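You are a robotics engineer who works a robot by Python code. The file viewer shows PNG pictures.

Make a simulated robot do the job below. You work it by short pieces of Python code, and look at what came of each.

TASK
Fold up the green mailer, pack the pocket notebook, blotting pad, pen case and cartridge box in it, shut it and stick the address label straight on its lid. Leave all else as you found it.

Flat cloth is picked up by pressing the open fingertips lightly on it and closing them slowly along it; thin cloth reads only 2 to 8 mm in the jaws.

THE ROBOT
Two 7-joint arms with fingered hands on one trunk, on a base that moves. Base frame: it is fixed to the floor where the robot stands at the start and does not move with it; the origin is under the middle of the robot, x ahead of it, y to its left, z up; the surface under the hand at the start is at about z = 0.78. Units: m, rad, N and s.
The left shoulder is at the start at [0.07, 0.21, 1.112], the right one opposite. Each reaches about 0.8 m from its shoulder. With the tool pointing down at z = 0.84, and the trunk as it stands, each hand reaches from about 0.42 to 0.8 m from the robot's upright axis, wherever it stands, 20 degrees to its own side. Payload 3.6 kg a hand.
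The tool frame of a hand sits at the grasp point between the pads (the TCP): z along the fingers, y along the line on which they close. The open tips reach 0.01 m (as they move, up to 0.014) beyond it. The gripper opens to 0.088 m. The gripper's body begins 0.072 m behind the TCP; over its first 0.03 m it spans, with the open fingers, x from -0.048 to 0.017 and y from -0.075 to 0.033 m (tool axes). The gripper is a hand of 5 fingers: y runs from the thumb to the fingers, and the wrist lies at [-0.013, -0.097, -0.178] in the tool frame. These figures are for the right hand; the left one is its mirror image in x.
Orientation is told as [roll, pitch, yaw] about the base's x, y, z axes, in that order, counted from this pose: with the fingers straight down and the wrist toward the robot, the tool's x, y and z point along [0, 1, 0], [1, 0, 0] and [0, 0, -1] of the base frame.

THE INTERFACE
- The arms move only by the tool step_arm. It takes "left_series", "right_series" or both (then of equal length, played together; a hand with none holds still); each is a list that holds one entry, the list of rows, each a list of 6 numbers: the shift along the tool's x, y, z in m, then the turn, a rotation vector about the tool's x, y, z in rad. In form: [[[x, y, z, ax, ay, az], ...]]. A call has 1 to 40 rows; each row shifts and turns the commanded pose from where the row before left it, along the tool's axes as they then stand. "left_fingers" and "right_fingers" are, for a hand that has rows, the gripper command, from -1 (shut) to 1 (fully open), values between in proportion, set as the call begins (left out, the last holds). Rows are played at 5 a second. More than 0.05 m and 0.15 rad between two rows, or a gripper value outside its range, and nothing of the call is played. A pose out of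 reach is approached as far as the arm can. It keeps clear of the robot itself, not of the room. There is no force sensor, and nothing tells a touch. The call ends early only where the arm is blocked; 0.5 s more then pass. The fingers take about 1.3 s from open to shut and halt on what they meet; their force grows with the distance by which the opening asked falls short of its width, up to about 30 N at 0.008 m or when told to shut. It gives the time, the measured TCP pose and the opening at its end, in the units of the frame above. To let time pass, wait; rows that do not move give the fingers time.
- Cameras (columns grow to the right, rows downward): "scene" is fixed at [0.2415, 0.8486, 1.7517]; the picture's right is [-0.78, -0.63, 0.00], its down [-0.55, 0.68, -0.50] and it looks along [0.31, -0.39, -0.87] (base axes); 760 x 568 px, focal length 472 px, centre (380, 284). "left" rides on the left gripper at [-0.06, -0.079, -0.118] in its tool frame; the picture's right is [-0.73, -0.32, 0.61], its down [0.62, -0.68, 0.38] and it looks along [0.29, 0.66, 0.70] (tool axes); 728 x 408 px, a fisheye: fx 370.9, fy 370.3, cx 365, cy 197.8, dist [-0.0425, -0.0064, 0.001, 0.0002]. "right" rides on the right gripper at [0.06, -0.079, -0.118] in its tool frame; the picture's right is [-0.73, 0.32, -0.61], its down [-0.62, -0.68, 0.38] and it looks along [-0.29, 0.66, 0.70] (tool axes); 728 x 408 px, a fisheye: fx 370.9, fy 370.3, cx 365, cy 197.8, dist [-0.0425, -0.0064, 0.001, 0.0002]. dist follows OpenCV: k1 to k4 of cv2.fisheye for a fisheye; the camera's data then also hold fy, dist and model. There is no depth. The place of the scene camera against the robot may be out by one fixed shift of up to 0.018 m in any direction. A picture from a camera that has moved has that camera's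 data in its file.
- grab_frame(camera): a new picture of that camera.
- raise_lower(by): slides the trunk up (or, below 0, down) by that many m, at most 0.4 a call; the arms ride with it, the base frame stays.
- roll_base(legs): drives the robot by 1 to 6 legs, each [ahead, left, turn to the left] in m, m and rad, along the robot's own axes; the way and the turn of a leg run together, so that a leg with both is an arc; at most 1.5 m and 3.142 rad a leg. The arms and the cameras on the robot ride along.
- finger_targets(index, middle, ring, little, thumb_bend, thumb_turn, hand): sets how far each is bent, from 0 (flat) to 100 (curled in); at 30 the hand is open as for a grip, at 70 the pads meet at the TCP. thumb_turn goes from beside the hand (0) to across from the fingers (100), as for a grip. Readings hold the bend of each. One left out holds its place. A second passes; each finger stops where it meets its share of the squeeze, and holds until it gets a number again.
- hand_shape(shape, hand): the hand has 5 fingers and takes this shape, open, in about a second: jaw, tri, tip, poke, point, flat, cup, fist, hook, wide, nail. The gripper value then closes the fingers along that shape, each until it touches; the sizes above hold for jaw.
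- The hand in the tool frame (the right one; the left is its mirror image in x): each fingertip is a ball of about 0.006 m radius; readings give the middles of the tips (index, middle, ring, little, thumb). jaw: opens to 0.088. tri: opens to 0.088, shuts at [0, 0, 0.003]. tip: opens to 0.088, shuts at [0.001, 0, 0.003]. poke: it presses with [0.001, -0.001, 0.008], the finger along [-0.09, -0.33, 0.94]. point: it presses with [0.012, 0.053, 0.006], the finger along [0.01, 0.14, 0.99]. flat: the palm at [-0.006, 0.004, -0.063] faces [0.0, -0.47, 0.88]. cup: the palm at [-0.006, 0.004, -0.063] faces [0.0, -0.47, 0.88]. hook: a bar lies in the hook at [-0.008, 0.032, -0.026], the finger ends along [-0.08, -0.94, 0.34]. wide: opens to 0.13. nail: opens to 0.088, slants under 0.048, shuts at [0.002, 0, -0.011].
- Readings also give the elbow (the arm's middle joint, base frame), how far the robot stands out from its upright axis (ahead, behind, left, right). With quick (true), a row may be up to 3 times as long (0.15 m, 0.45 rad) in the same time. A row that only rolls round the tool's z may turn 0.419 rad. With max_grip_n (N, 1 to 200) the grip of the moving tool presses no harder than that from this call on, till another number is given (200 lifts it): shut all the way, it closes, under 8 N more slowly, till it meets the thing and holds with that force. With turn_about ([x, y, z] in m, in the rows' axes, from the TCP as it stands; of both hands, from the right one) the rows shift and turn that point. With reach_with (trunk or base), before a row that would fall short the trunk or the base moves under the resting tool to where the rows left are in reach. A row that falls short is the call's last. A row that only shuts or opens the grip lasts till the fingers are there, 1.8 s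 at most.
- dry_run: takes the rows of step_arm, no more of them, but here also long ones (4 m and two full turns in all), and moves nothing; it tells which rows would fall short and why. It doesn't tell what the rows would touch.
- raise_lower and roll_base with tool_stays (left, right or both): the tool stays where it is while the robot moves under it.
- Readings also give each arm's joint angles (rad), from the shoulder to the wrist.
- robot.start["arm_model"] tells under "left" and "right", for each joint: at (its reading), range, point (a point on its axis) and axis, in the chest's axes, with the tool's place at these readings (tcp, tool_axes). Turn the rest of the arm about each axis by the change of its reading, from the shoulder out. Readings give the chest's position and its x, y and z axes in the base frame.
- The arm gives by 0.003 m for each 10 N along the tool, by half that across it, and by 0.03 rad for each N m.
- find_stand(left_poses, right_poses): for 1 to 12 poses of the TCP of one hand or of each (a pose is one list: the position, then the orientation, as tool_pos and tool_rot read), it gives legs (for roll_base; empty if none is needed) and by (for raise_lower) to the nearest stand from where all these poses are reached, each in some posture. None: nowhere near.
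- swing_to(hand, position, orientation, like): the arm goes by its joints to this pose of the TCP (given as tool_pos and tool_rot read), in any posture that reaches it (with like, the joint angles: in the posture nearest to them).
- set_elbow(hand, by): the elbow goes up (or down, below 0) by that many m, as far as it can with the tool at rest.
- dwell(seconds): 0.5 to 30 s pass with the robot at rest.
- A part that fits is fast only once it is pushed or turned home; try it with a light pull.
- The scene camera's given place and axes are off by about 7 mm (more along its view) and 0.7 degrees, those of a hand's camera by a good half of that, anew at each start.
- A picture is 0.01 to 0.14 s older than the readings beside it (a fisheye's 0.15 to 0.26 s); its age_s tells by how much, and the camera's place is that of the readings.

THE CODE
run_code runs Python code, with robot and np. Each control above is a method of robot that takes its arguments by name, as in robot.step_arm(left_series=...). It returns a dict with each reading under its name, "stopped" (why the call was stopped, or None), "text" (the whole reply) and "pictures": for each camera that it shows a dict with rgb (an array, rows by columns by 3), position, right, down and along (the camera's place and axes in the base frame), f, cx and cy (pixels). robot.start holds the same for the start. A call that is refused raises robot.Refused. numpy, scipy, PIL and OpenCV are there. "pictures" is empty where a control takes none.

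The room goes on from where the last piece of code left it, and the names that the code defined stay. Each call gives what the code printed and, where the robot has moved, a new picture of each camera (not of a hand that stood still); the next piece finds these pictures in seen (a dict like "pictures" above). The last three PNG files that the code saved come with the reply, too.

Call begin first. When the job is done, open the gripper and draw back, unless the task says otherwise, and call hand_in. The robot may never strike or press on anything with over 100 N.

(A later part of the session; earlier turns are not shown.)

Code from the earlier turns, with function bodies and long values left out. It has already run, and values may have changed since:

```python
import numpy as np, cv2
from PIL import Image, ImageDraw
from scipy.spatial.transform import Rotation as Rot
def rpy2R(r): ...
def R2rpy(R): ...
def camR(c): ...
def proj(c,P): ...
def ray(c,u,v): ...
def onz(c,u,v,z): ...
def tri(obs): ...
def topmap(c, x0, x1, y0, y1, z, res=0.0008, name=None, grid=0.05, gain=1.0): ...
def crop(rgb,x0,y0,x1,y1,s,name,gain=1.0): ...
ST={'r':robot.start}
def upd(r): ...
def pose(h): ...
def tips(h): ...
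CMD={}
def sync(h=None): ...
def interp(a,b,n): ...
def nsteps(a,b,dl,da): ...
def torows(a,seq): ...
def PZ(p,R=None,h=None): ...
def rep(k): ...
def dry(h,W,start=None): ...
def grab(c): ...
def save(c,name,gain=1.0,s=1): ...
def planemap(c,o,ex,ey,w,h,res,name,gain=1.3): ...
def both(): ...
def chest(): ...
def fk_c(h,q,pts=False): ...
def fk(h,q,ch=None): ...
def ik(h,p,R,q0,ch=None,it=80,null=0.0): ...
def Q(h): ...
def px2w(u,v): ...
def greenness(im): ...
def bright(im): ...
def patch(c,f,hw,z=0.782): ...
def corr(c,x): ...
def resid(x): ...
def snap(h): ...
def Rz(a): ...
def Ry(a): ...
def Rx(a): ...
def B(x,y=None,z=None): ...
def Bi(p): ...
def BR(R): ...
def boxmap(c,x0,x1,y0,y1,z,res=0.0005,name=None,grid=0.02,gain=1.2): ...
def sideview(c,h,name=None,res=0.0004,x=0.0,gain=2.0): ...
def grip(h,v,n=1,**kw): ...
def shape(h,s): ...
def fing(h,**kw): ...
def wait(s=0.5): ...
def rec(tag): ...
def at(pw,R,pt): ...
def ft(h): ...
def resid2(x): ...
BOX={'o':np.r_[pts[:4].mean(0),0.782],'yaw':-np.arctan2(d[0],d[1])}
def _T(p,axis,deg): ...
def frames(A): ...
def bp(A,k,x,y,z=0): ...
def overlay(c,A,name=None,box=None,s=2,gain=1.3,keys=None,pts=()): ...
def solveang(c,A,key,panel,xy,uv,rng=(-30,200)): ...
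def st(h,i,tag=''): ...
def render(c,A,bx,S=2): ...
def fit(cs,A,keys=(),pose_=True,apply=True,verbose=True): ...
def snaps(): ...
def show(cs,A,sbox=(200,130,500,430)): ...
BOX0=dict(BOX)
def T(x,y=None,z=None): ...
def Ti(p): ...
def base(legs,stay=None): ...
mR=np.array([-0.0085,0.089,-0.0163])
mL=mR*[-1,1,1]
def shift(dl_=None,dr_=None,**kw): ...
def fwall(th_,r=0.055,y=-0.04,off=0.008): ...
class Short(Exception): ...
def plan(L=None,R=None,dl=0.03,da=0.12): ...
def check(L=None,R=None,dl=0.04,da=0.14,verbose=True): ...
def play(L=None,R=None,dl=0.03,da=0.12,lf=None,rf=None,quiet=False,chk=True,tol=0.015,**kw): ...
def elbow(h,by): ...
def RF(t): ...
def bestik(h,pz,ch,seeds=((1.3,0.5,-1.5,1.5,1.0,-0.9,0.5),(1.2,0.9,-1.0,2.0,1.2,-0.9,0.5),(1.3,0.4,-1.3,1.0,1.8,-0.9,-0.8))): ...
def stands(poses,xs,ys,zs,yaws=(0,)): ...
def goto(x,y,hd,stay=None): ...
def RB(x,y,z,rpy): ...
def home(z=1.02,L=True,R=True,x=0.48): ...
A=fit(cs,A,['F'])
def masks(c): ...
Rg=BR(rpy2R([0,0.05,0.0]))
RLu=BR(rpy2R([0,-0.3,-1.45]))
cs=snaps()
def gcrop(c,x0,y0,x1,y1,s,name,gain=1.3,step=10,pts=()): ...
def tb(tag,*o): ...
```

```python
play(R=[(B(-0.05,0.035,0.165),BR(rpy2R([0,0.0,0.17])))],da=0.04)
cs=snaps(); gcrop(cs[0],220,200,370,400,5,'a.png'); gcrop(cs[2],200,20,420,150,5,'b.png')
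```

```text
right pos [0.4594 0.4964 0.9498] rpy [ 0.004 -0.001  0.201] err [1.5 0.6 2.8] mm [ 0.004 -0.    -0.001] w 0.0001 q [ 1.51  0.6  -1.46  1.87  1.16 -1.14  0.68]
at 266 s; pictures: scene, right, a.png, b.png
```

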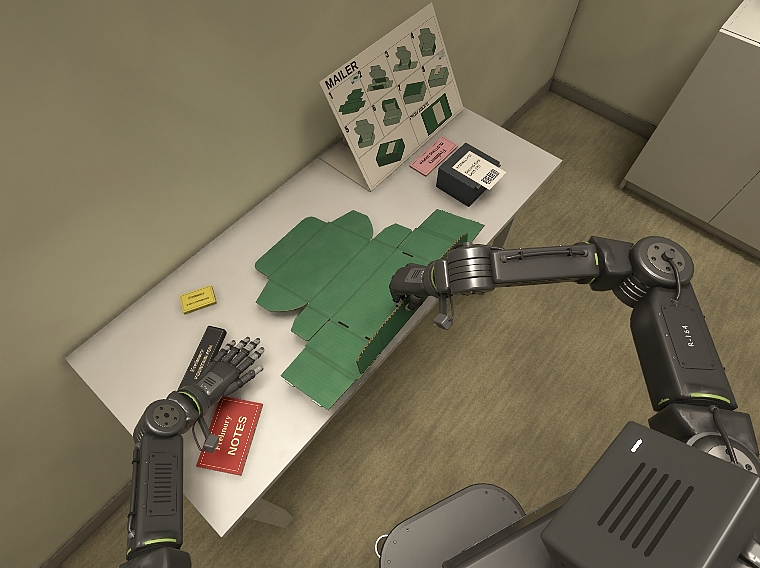

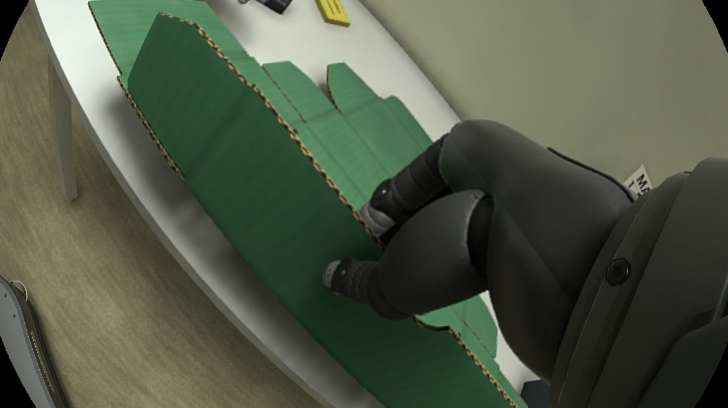

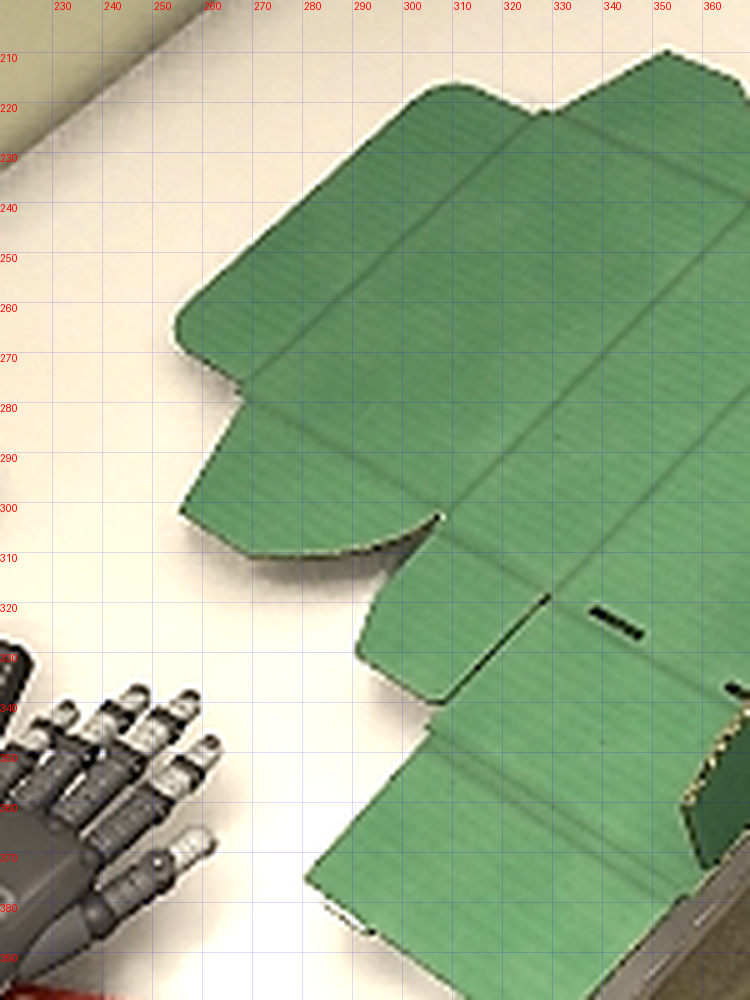

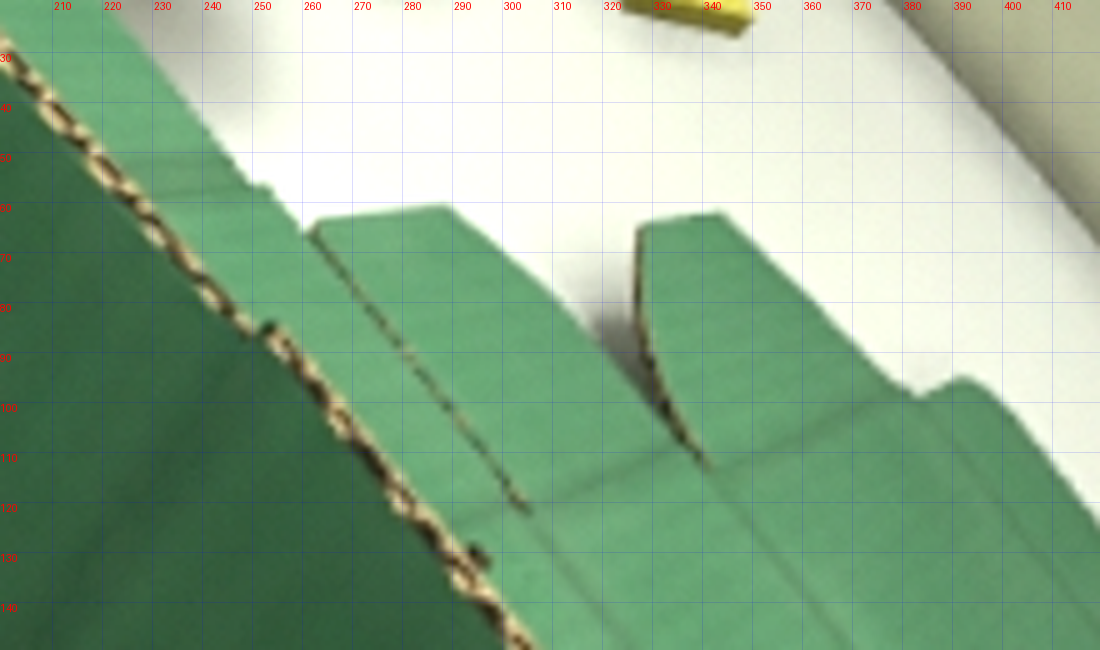

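```python
tb('wing far',(cs[0],256,302),(cs[2],344,62)); tb('wing near',(cs[0],270,311),(cs[2],327.5,65)); tb('lid hinge',(cs[0],308,303),(cs[2],341,113))
RLu=BR(rpy2R([0,-0.33,-1.48]))
play(L=[at(B(0.205,0.215,0.014),RLu,mL)],dl=0.02)
play(L=[at(B(0.21,0.15,0.012),RLu,mL),at(B(0.205,0.085,0.012),RLu,mL)],dl=0.012)
play(R=[(B(-0.063,0.035,0.09),BR(rpy2R([0,0.0,0.17]))),(B(-0.065,0.035,0.054),BR(rpy2R([0,0.03,0.17])))],dl=0.012)
```

```text
wing far [273.4 155.3  14.5] [10.5 10.5]
wing near [224.9 157.8  26.6] [8.5 8.5]
lid hinge [160.   99.   45.8] [6.9 6.9]
left pos [0.6892 0.7617 0.7529] rpy [-0.004 -0.329 -1.444] err [0.2 0.7 1.2] mm [0.001 0.004 0.003] w 0.0 q [ 0.92  0.77 -1.03  0.8   2.24 -0.98 -1.52]
left pos [0.6934 0.63   0.7503] rpy [-0.005 -0.326 -1.444] err [ 0.3 -1.1  0.6] mm [0.003 0.005 0.003] w 0.0 q [ 1.04  0.45 -1.05  0.56  2.11 -0.9  -1.44]
right pos [0.444  0.494  0.8369] rpy [0.004 0.027 0.203] err [ 1.1 -1.3  0.9] mm [ 0.005 -0.002  0.001] w 0.0001 q [ 1.34  0.62 -1.58  1.87  0.94 -0.99  0.74]
at 274 s; pictures: scene, right, left
```

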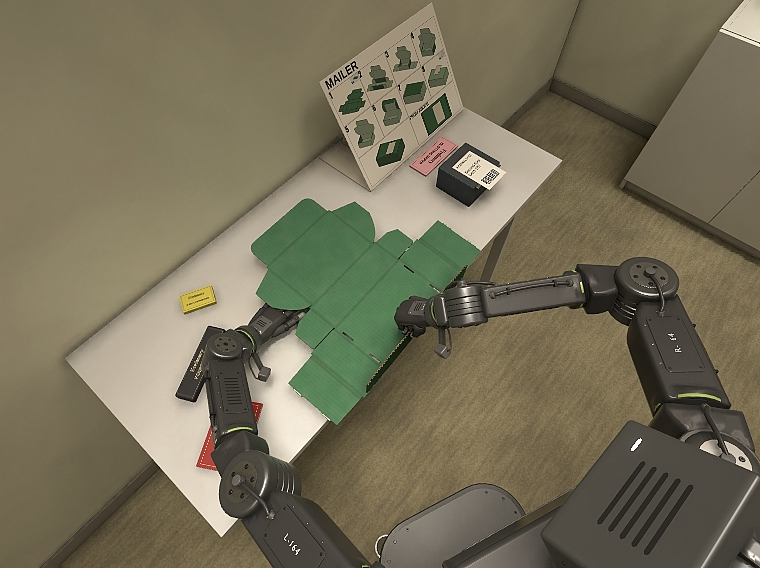

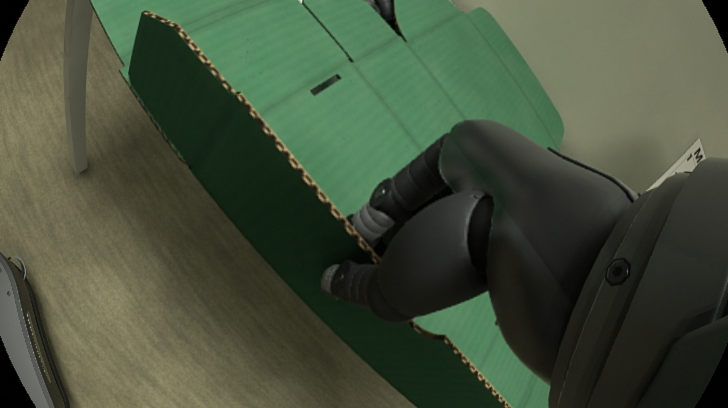

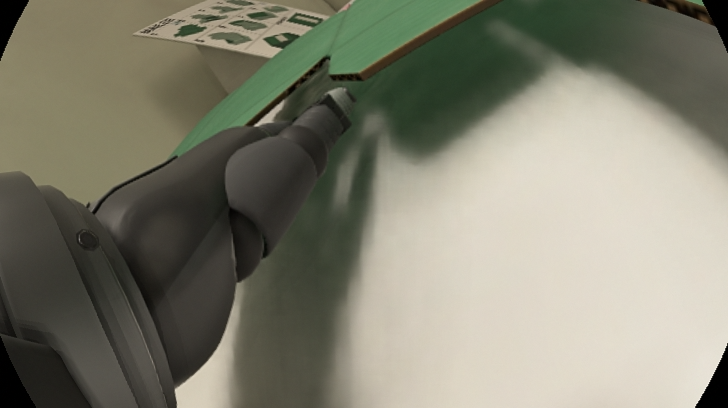

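```python
def snaps():
    wait(0.5); return [snap(h) for h in ('scene','left','right')]
grip('right',0.0,max_grip_n=200); wait(0.5)
play(R=[(B(-0.065,0.035,0.13),CMD['right'][1])],dl=0.02)
shape('right','flat')
Rp=BR(rpy2R([0,0.12,0.25]))
play(R=[at(B(0.03,0.02,0.075),Rp,mR)])
cs=snaps(); A['K']=8; A['WL']=10; A=fit([cs[0],cs[2]],A,['K','WL']); show(cs,A,(220,150,520,450))
```

```text
right pos [0.4443 0.4972 0.9126] rpy [0.003 0.028 0.206] err [1.4 1.9 0.6] mm [ 0.003 -0.001  0.004] w 0.0441 q [ 1.46  0.63 -1.49  1.92  1.1  -1.12  0.7 ]
right pos [0.4494 0.4658 0.852 ] rpy [0.006 0.12  0.283] err [ 0.1 -0.6  0.5] mm [0.006 0.002 0.001] w 0.0001 q [ 1.38  0.62 -1.55  1.75  1.18 -1.03  0.46]
box [0.515  0.4564 0.0017] {'K': 10.2, 'WL': 10.4}
at 281 s; pictures: scene, right, a.png, b.png, c.png
```

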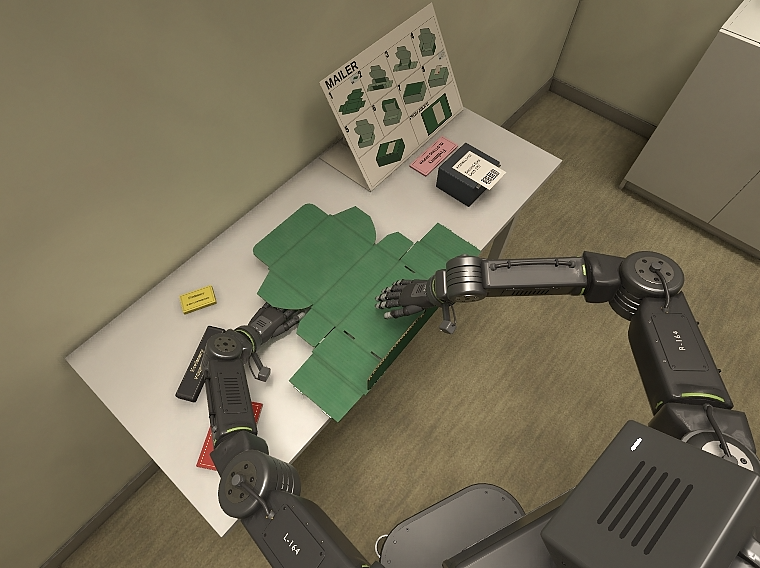

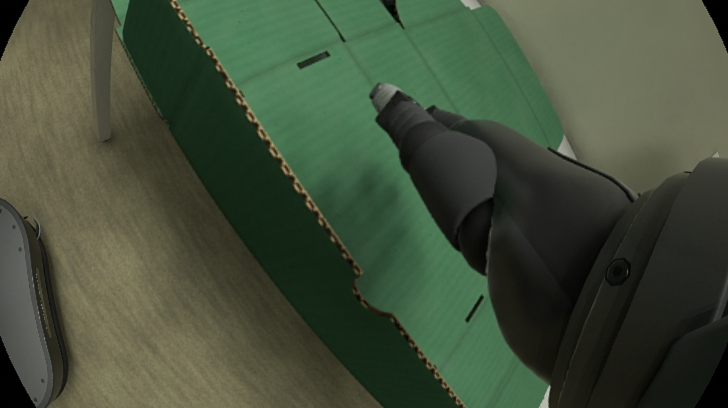

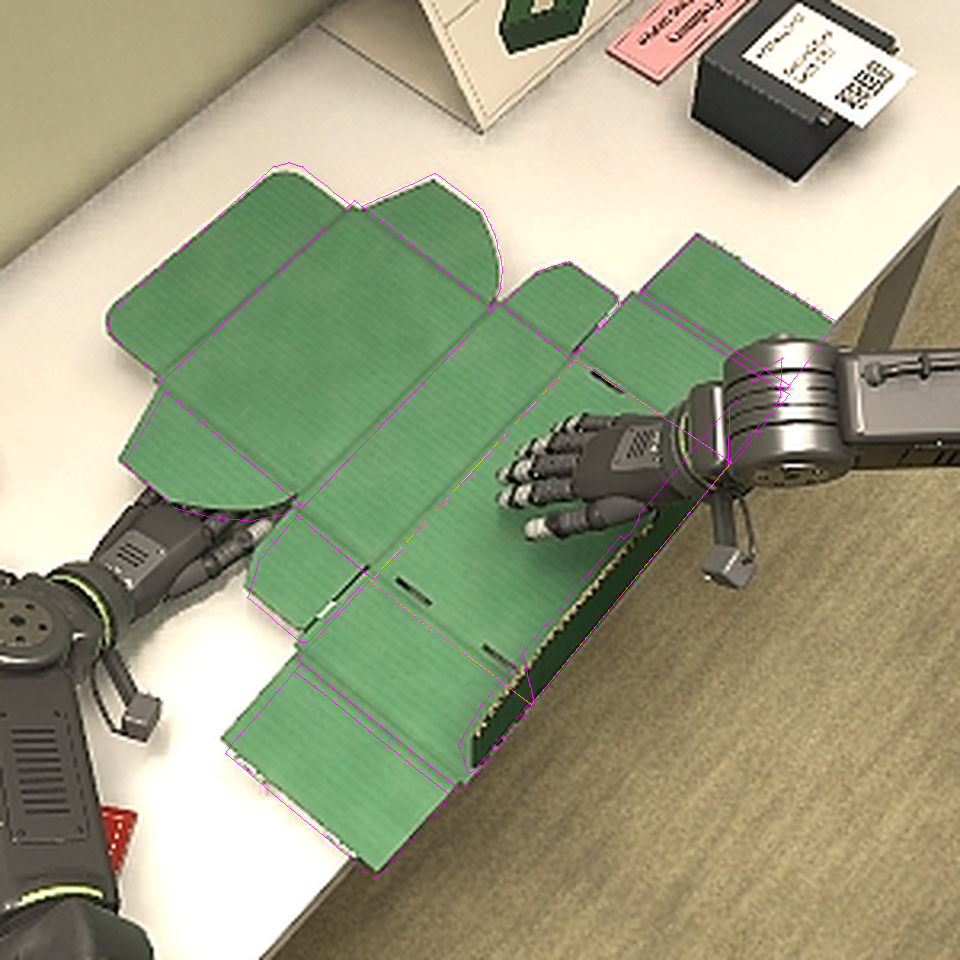

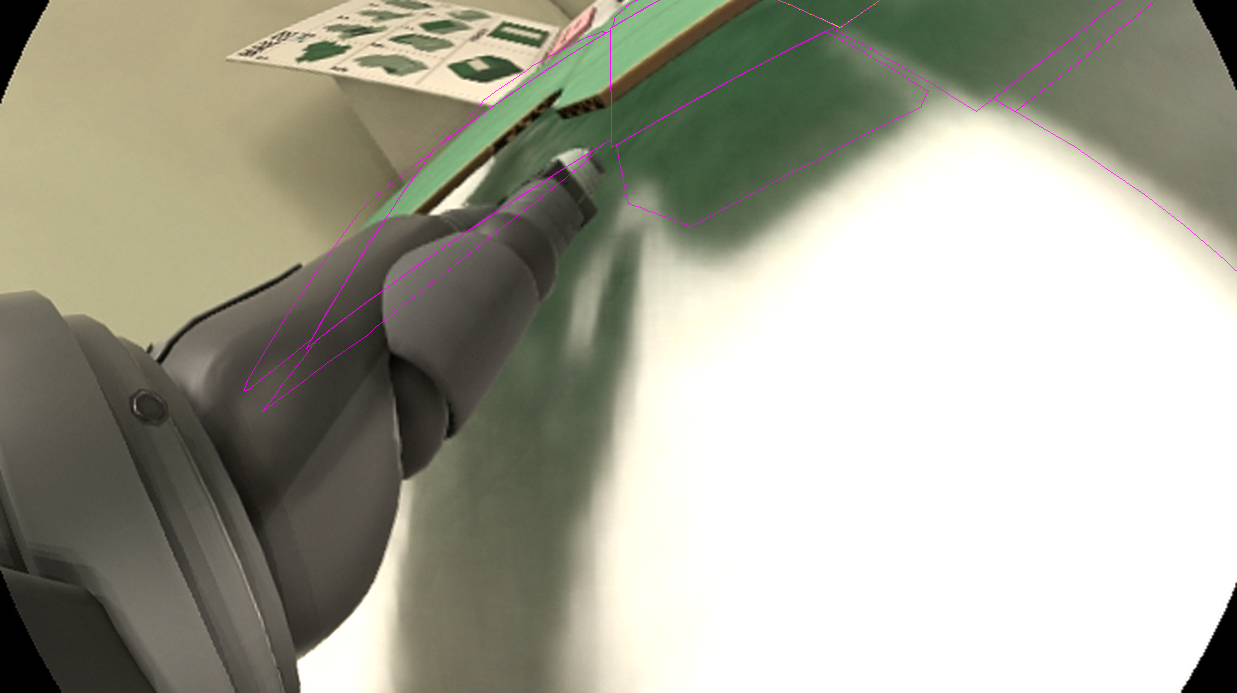

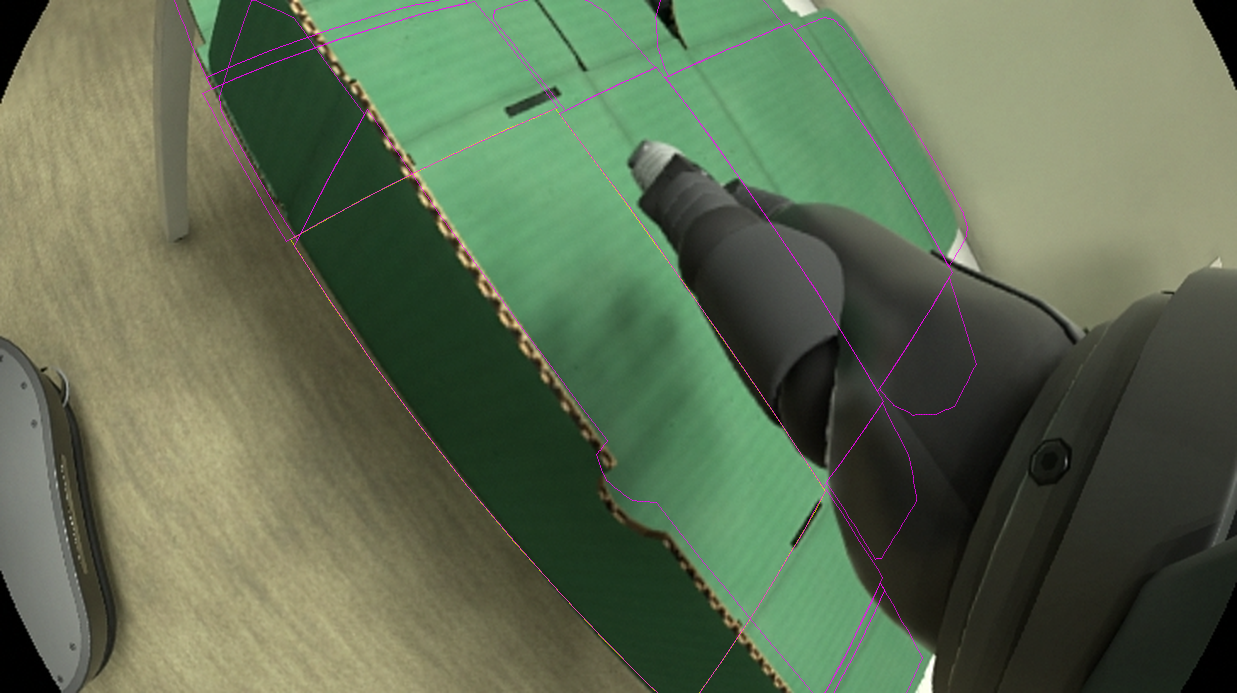

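```python
Rp=BR(rpy2R([0,0.22,0.15]))
play(R=[at(B(0.038,0.035,0.06),Rp,mR)],quiet=True)
play(R=[at(B(0.038,0.035,0.008),Rp,mR)],dl=0.01,quiet=True); st('right',1)
play(R=[at(B(0.038,0.035,-0.002),Rp,mR)],dl=0.005,quiet=True); st('right',1); print(np.round(Bi(tips('right'))*1000))
cs=snaps(); A['K']=15; A=fit([cs[0],cs[2]],A,['K','WL','lid']); show(cs,A,(220,150,520,450))
```

```text
right err [2.6 1.1 0.9] tip [42.8 36.  10.5] ft [ -8.8  90.9 -17.7]
 right err [3.  0.1 2.5] tip [43.1 35.6  4.3] ft [ -8.   90.6 -18.9]
[[32. 51.  7.]
 [43. 36.  4.]
 [37. 16.  6.]
 [24. -5. 21.]
 [ 0. 72. 33.]]
box [0.5135 0.4571 0.0015] {'K': 14.6, 'WL': 14.1, 'lid': 3.0}
at 285 s; pictures: scene, right, a.png, b.png, c.png
```

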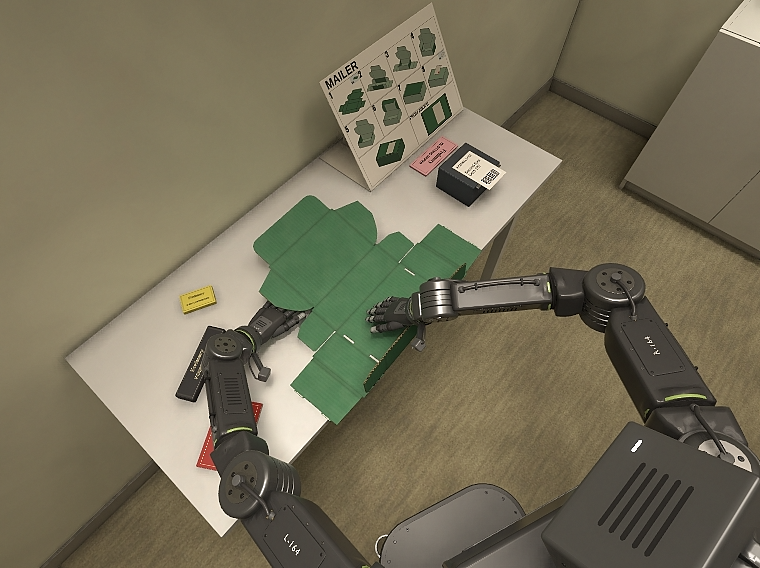

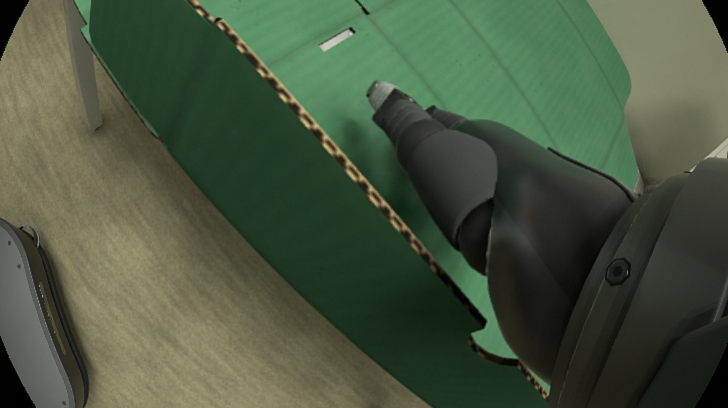

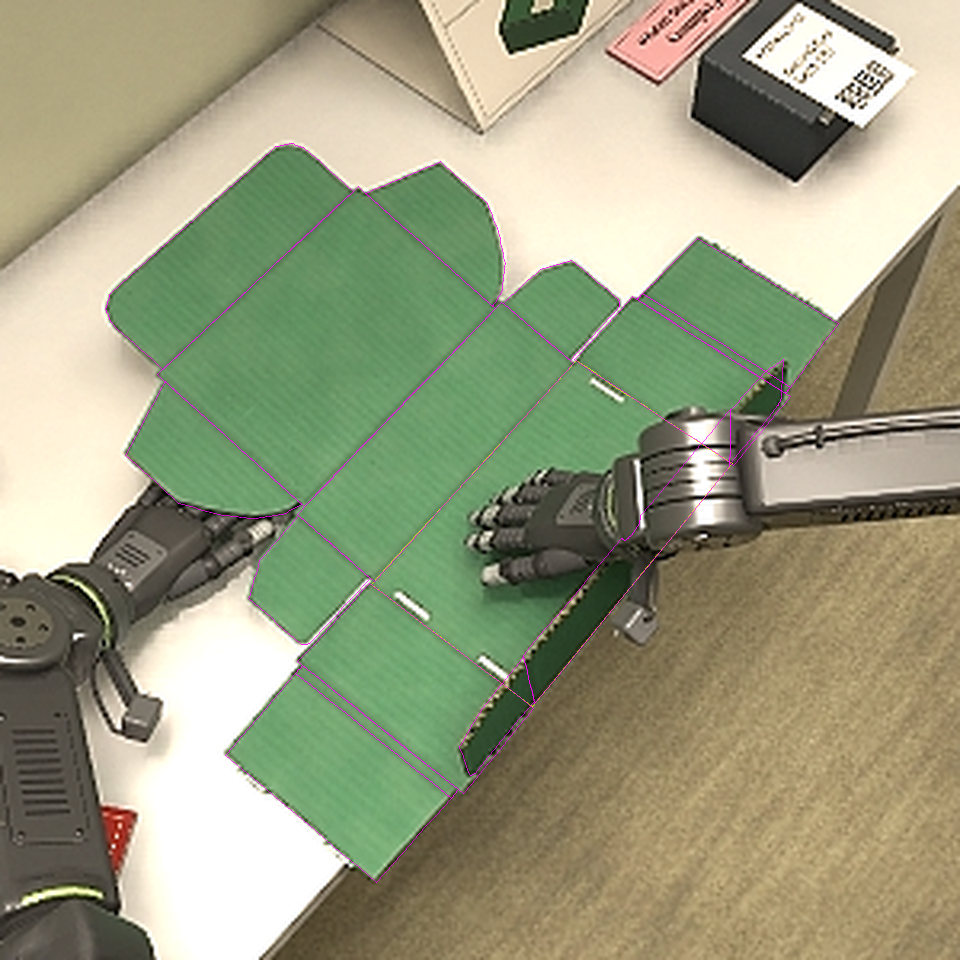

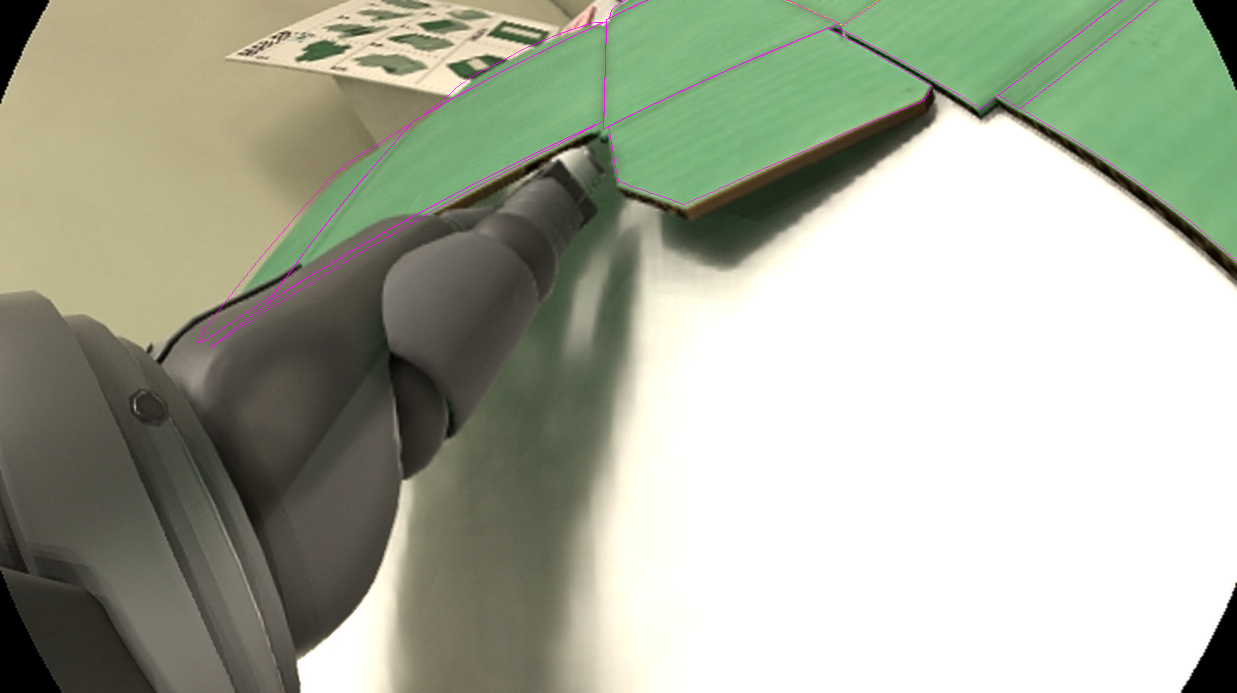

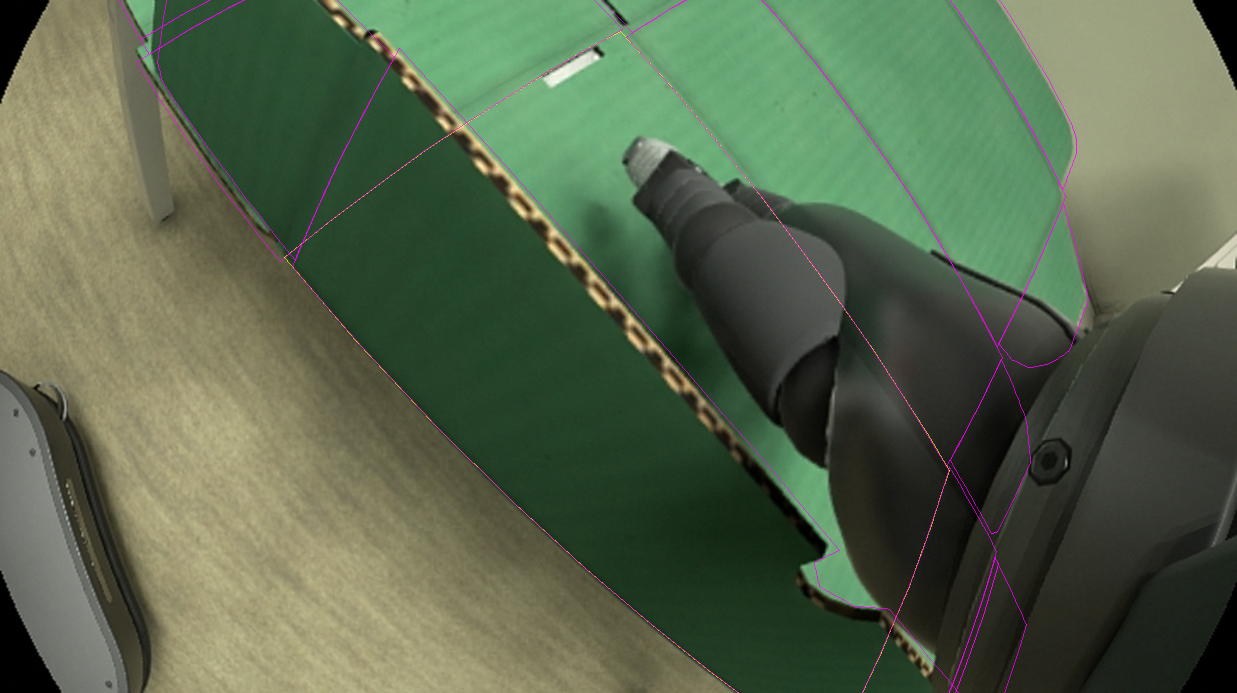

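```python
print(ft('left'),Bi(tips('left')))
iL=np.array([-0.0095,0.080,-0.019]); iR=iL*[-1,1,1]
def kwall(t,r,y,off=0.009):
    t=np.radians(t); return B(0.0713+r*np.cos(t)+off*np.sin(t),y,r*np.sin(t)-off*np.cos(t))
def RK(t): return BR(rpy2R([0,np.interp(t,[10,60,120],[-0.33,-0.2,-0.1]),np.interp(t,[10,60,100],[-1.48,-1.6,-1.75])]))
play(L=[at(kwall(t,np.interp(t,[10,60],[0.116,0.105]),np.interp(t,[10,50],[0.09,0.06])),RK(t),iL) for t in range(12,56,4)],dl=0.01)
cs=snaps(); A['K']=55; A=fit([cs[0],cs[2]],A,['K','WL','lid']); overlay(cs[0],A,'a.png',(220,150,520,450),3.2)
```

```text
[[-0.0095  0.078  -0.017 ]
 [ 0.0099  0.0877 -0.0159]
 [ 0.0278  0.0818 -0.0197]
 [ 0.0461  0.0627 -0.0305]
 [-0.0342  0.0479 -0.0402]] [[0.1793 0.106  0.008 ]
 [0.1997 0.0989 0.01  ]
 [0.2167 0.1079 0.0117]
 [0.2321 0.1316 0.0158]
 [0.1503 0.1386 0.0205]]
Traceback (most recent call last):
  File "code47", line 7, in <module>
    play(L=[at(kwall(t,np.interp(t,[10,60],[0.116,0.105]),np.interp(t,[10,50],[0.09,0.06])),RK(t),iL) for t in range(12,56,4)],dl=0.01)
    ~~~~^^^^^^^^^^^^^^^^^^^^^^^^^^^^^^^^^^^^^^^^^^^^^^^^^^^^^^^^^^^^^^^^^^^^^^^^^^^^^^^^^^^^^^^^^^^^^^^^^^^^^^^^^^^^^^^^^^^^^^^^^^^^^^^
Short: dry run: {'left hand would fall short': 'row 2 (row 2: the arm is stretched; short by 0.008 m and 0.017 rad; another posture of the arm reaches the last pose; with reach_with the robot looks for a place from which the rows are in reach)'}
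at 285 s; pictures: scene
```

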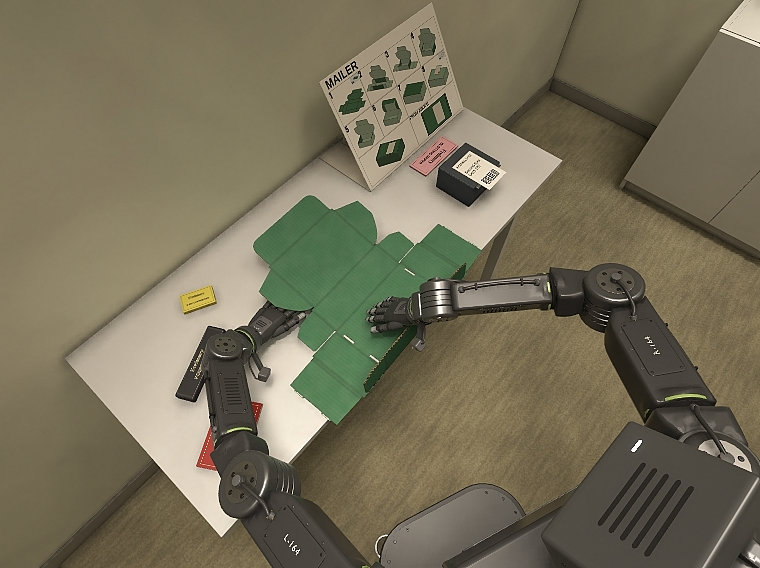

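```python
base([[0.065,0,0]],'both'); rep('left'); rep('right'); print(np.round(Bi(tips('right'))*1000))
play(R=[at(B(0.040,0.035,0.0005),Rp,mR)],dl=0.005,quiet=True); st('right',1)
W=[at(kwall(t,np.interp(t,[10,60],[0.11,0.10]),np.interp(t,[10,50],[0.10,0.06])),RK(t),iL) for t in range(12,56,4)]
play(L=W,dl=0.01)
cs=snaps(); A['K']=55; A=fit([cs[0],cs[2]],A,['K','WL','lid']); overlay(cs[0],A,'a.png',(220,150,520,450),3.2)
```

```text
[0.0553, 0.7176, -0.46]
left pos [0.6922 0.6332 0.7495] rpy [-0.005 -0.327 -1.442] err [0. 0. 0.] mm [0. 0. 0.] w 0.0806 q [ 0.91  0.76 -1.18  1.15  2.11 -0.66 -1.21]
right pos [0.4654 0.4884 0.7867] rpy [-0.003  0.196  0.148] err [0. 0. 0.] mm [0. 0. 0.] w 0.0001 q [ 1.28  0.55 -1.65  1.86  0.92 -1.11  0.85]
[[33. 53.  8.]
 [44. 36.  4.]
 [39. 17.  7.]
 [26. -4. 23.]
 [ 1. 73. 34.]]
 right err [ 1.9 -1.4  2.5] tip [41.7 34.2  4.2] ft [ -7.8  89.  -15.7]
left pos [0.6666 0.5916 0.8194] rpy [ 0.001 -0.225 -1.576] err [ 2.1  0.5 -1.1] mm [-0.004 -0.001  0.003] w 0.0 q [ 1.12  0.76 -1.29  1.31  1.92 -0.78 -0.9 ]
box [ 0.503   0.4553 -0.231 ] {'K': 55.0, 'WL': 22.8, 'lid': 8.3}
at 292 s; pictures: scene, right, left, a.png
```

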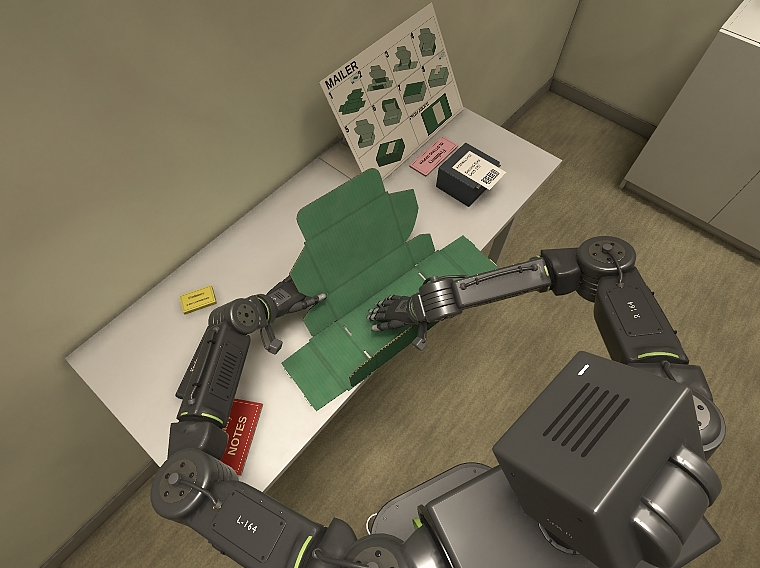

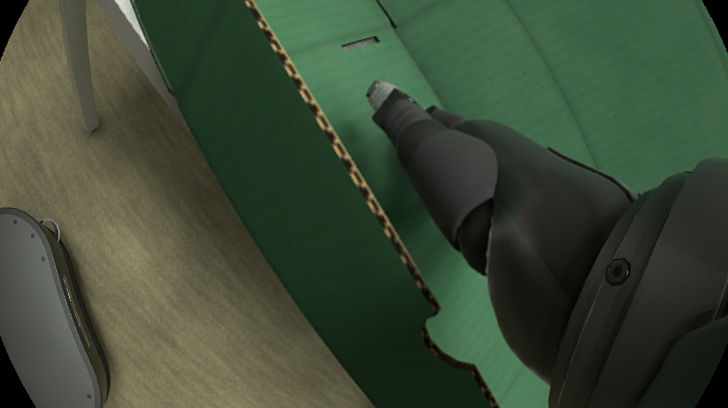

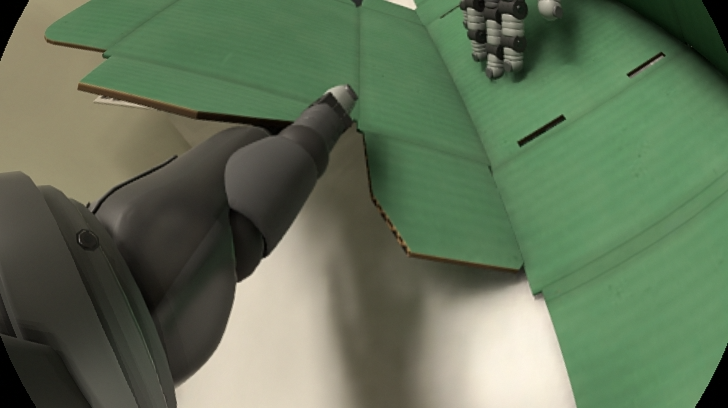

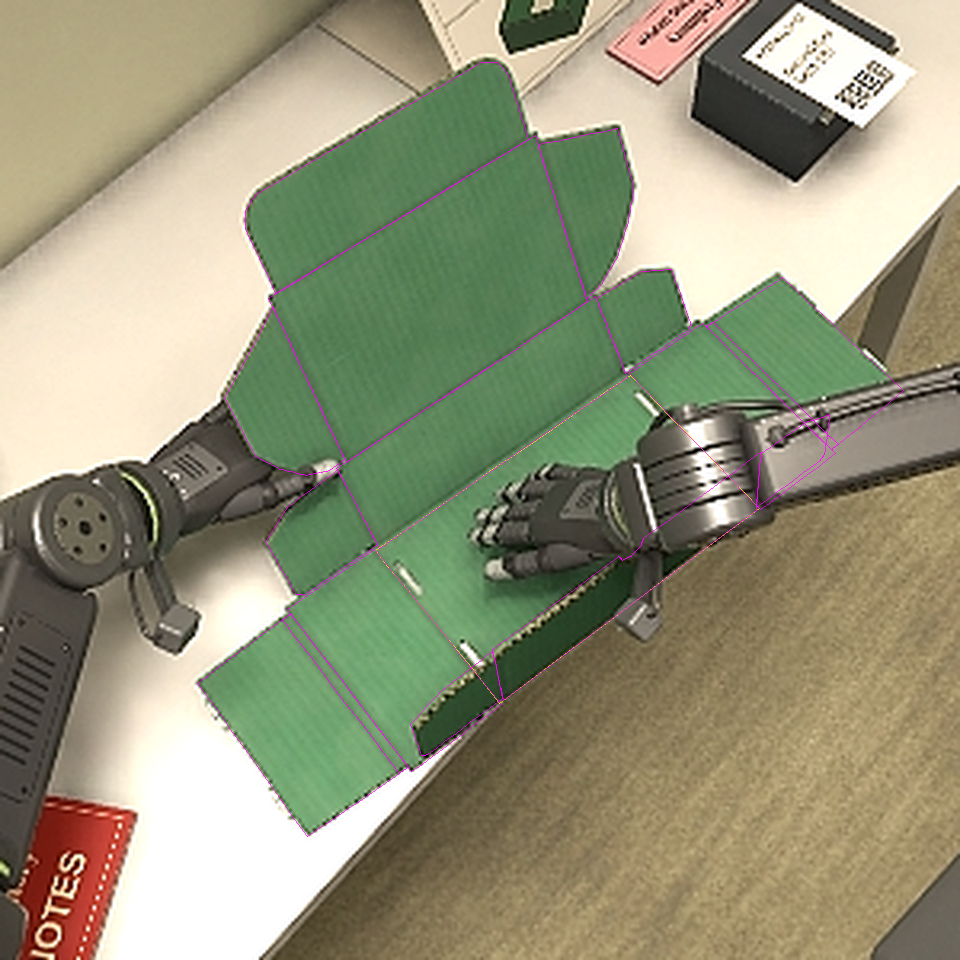

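```python
def inpanel(P_,k,A_=None):
    Tm=np.linalg.inv(frames(A_ or A)[k]); q=np.atleast_2d(Bi(P_))*1000
    return np.round((np.c_[q,np.ones(len(q))]@Tm.T)[:,:3],0)
print(inpanel(tips('left'),'K')); print(inpanel(tips('left'),'WL')); print(Ti(BOX['o']),BOX['yaw']-BOX0['yaw'])
print(ft('left'))
```

```text
[[169.  97.  -9.]
 [181.  90. -26.]
 [190. 103. -39.]
 [203. 127. -46.]
 [160. 127.  24.]]
[[167.  92.  -8.]
 [177.  80. -22.]
 [184.  86. -41.]
 [196. 105. -58.]
 [164. 133.  12.]]
[-0.1285 -0.01    0.    ] -0.1938
[[-0.0096  0.0796 -0.0197]
 [ 0.0086  0.09   -0.0178]
 [ 0.0278  0.0818 -0.0197]
 [ 0.0461  0.0627 -0.0305]
 [-0.0346  0.0468 -0.0399]]
at 292 s; pictures: none, as the robot has not moved
```

```python
def rotk(pz,deg,dy=0.0):
    h=B(0.0713,0,0); ax=Rz(BOX['yaw'])@np.array([0,-1,0]); Rm=Rot.from_rotvec(ax*np.radians(deg)).as_matrix()
    tip=pz[0]+pz[1]@iL
    return at(h+Rm@(tip-h)-ax*dy,pz[1],iL)
p0=CMD['left']
play(L=[rotk(p0,d,min(d,8)*0.001) for d in (4,8,12,16)],dl=0.01); wait(8)
cs=snaps(); A['K']=70; A=fit([cs[0],cs[2]],A,['K','WL','lid']); overlay(cs[0],A,'a.png',(220,130,520,430),3.2)
play(L=[rotk(p0,d,dy) for d,dy in ((8,0.015),(0,0.025),(-10,0.04),(-20,0.07),(-22,0.13))],dl=0.012)
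cs=snaps(); A['K']=35; A['WL']=0;A['lid']=0; A=fit([cs[0],cs[2]],A,['K','WL','lid']); overlay(cs[0],A,'b.png',(220,130,520,430),3.2)
```

```text
left pos [0.6446 0.6028 0.8331] rpy [ 0.004 -0.216 -1.574] err [ 0.6 -1.4 -1.5] mm [ 0.005 -0.004  0.006] w 0.0804 q [ 1.16  0.85 -1.35  1.47  1.88 -0.74 -0.8 ]
box [ 0.5     0.4526 -0.2103] {'K': 69.6, 'WL': 15.6, 'lid': 5.3}
left pos [0.7152 0.7107 0.7881] rpy [ 0.    -0.222 -1.577] err [ 1.  -2.8 -2.2] mm [-0.001  0.     0.002] w 0.0 q [ 1.03  0.87 -1.18  1.06  2.14 -0.98 -1.32]
box [ 0.5     0.4523 -0.2049] {'K': 46.6, 'WL': 10.5, 'lid': 0.4}
at 307 s; pictures: scene, left, a.png, b.png
```

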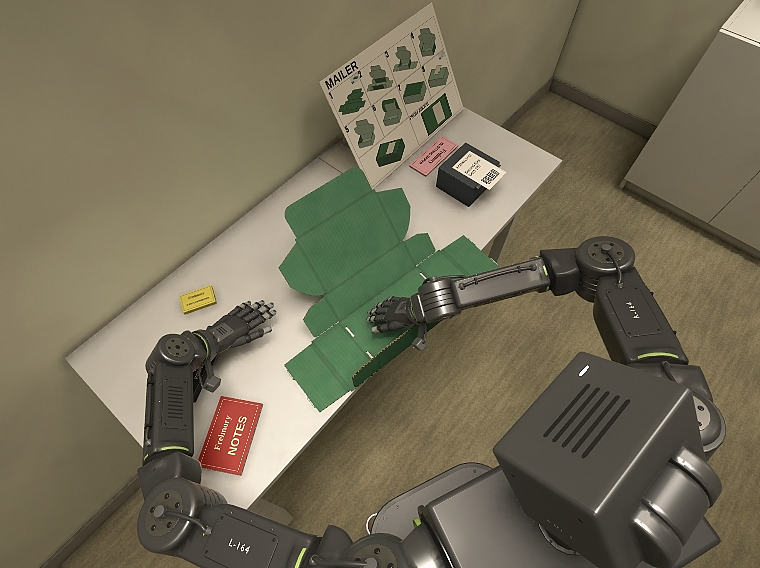

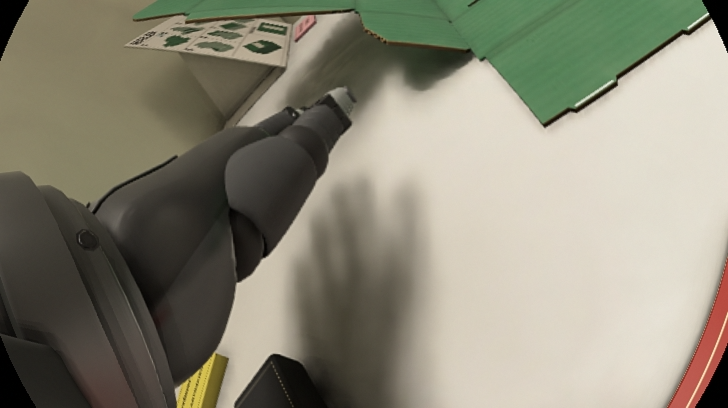

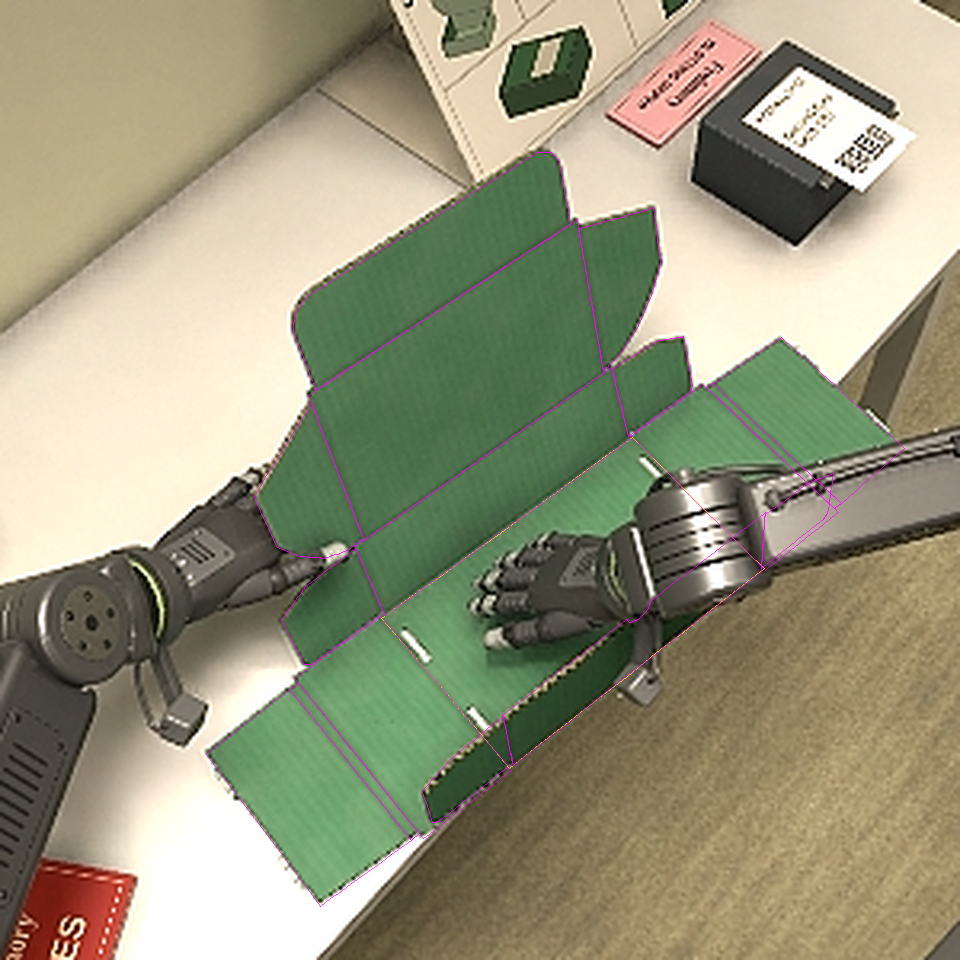

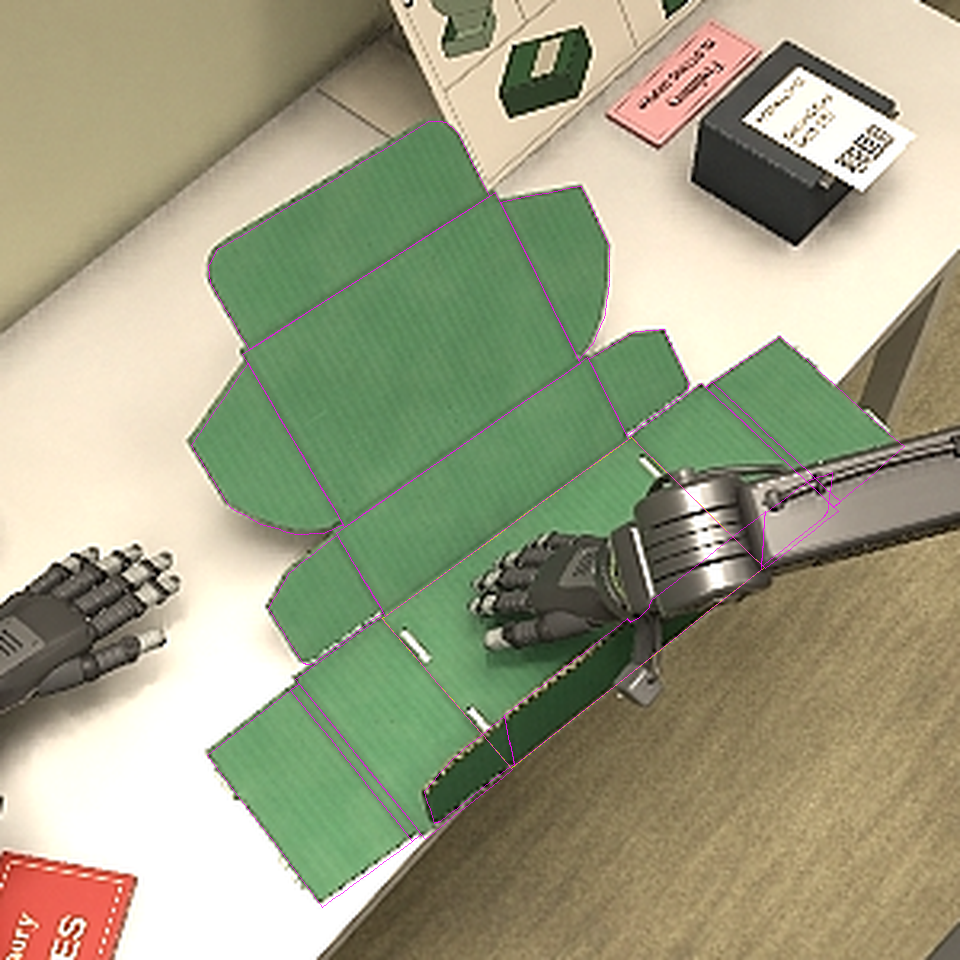

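```python
shift([0,0,0.04],None,quiet=True)
shape('left','point'); fing('left',index=0); wait(1); print(ft('left'),ST['r']['left_bend'])
def RK(t): return BR(rpy2R([0,np.interp(t,[40,120],[-0.2,0.0]),np.interp(t,[40,100],[-1.5,-1.7])]))
W0=[at(B(0.15,0.21,0.04),RK(40),iL),at(B(0.145,0.06,0.028),RK(40),iL)]
W1=[at(kwall(t,0.058,0.06),RK(t),iL) for t in range(40,121,5)]
check(L=W0+W1)
```

```text
[[-0.0103  0.0814 -0.0217]
 [ 0.008  -0.0058 -0.0476]
 [ 0.0208 -0.0089 -0.0528]
 [ 0.0316 -0.0076 -0.0549]
 [-0.0149  0.0268 -0.0214]] [0.0, 99.0, 100.0, 99.0, 99.0, 87.0]
check 23 ok
at 311 s; pictures: scene, left
```

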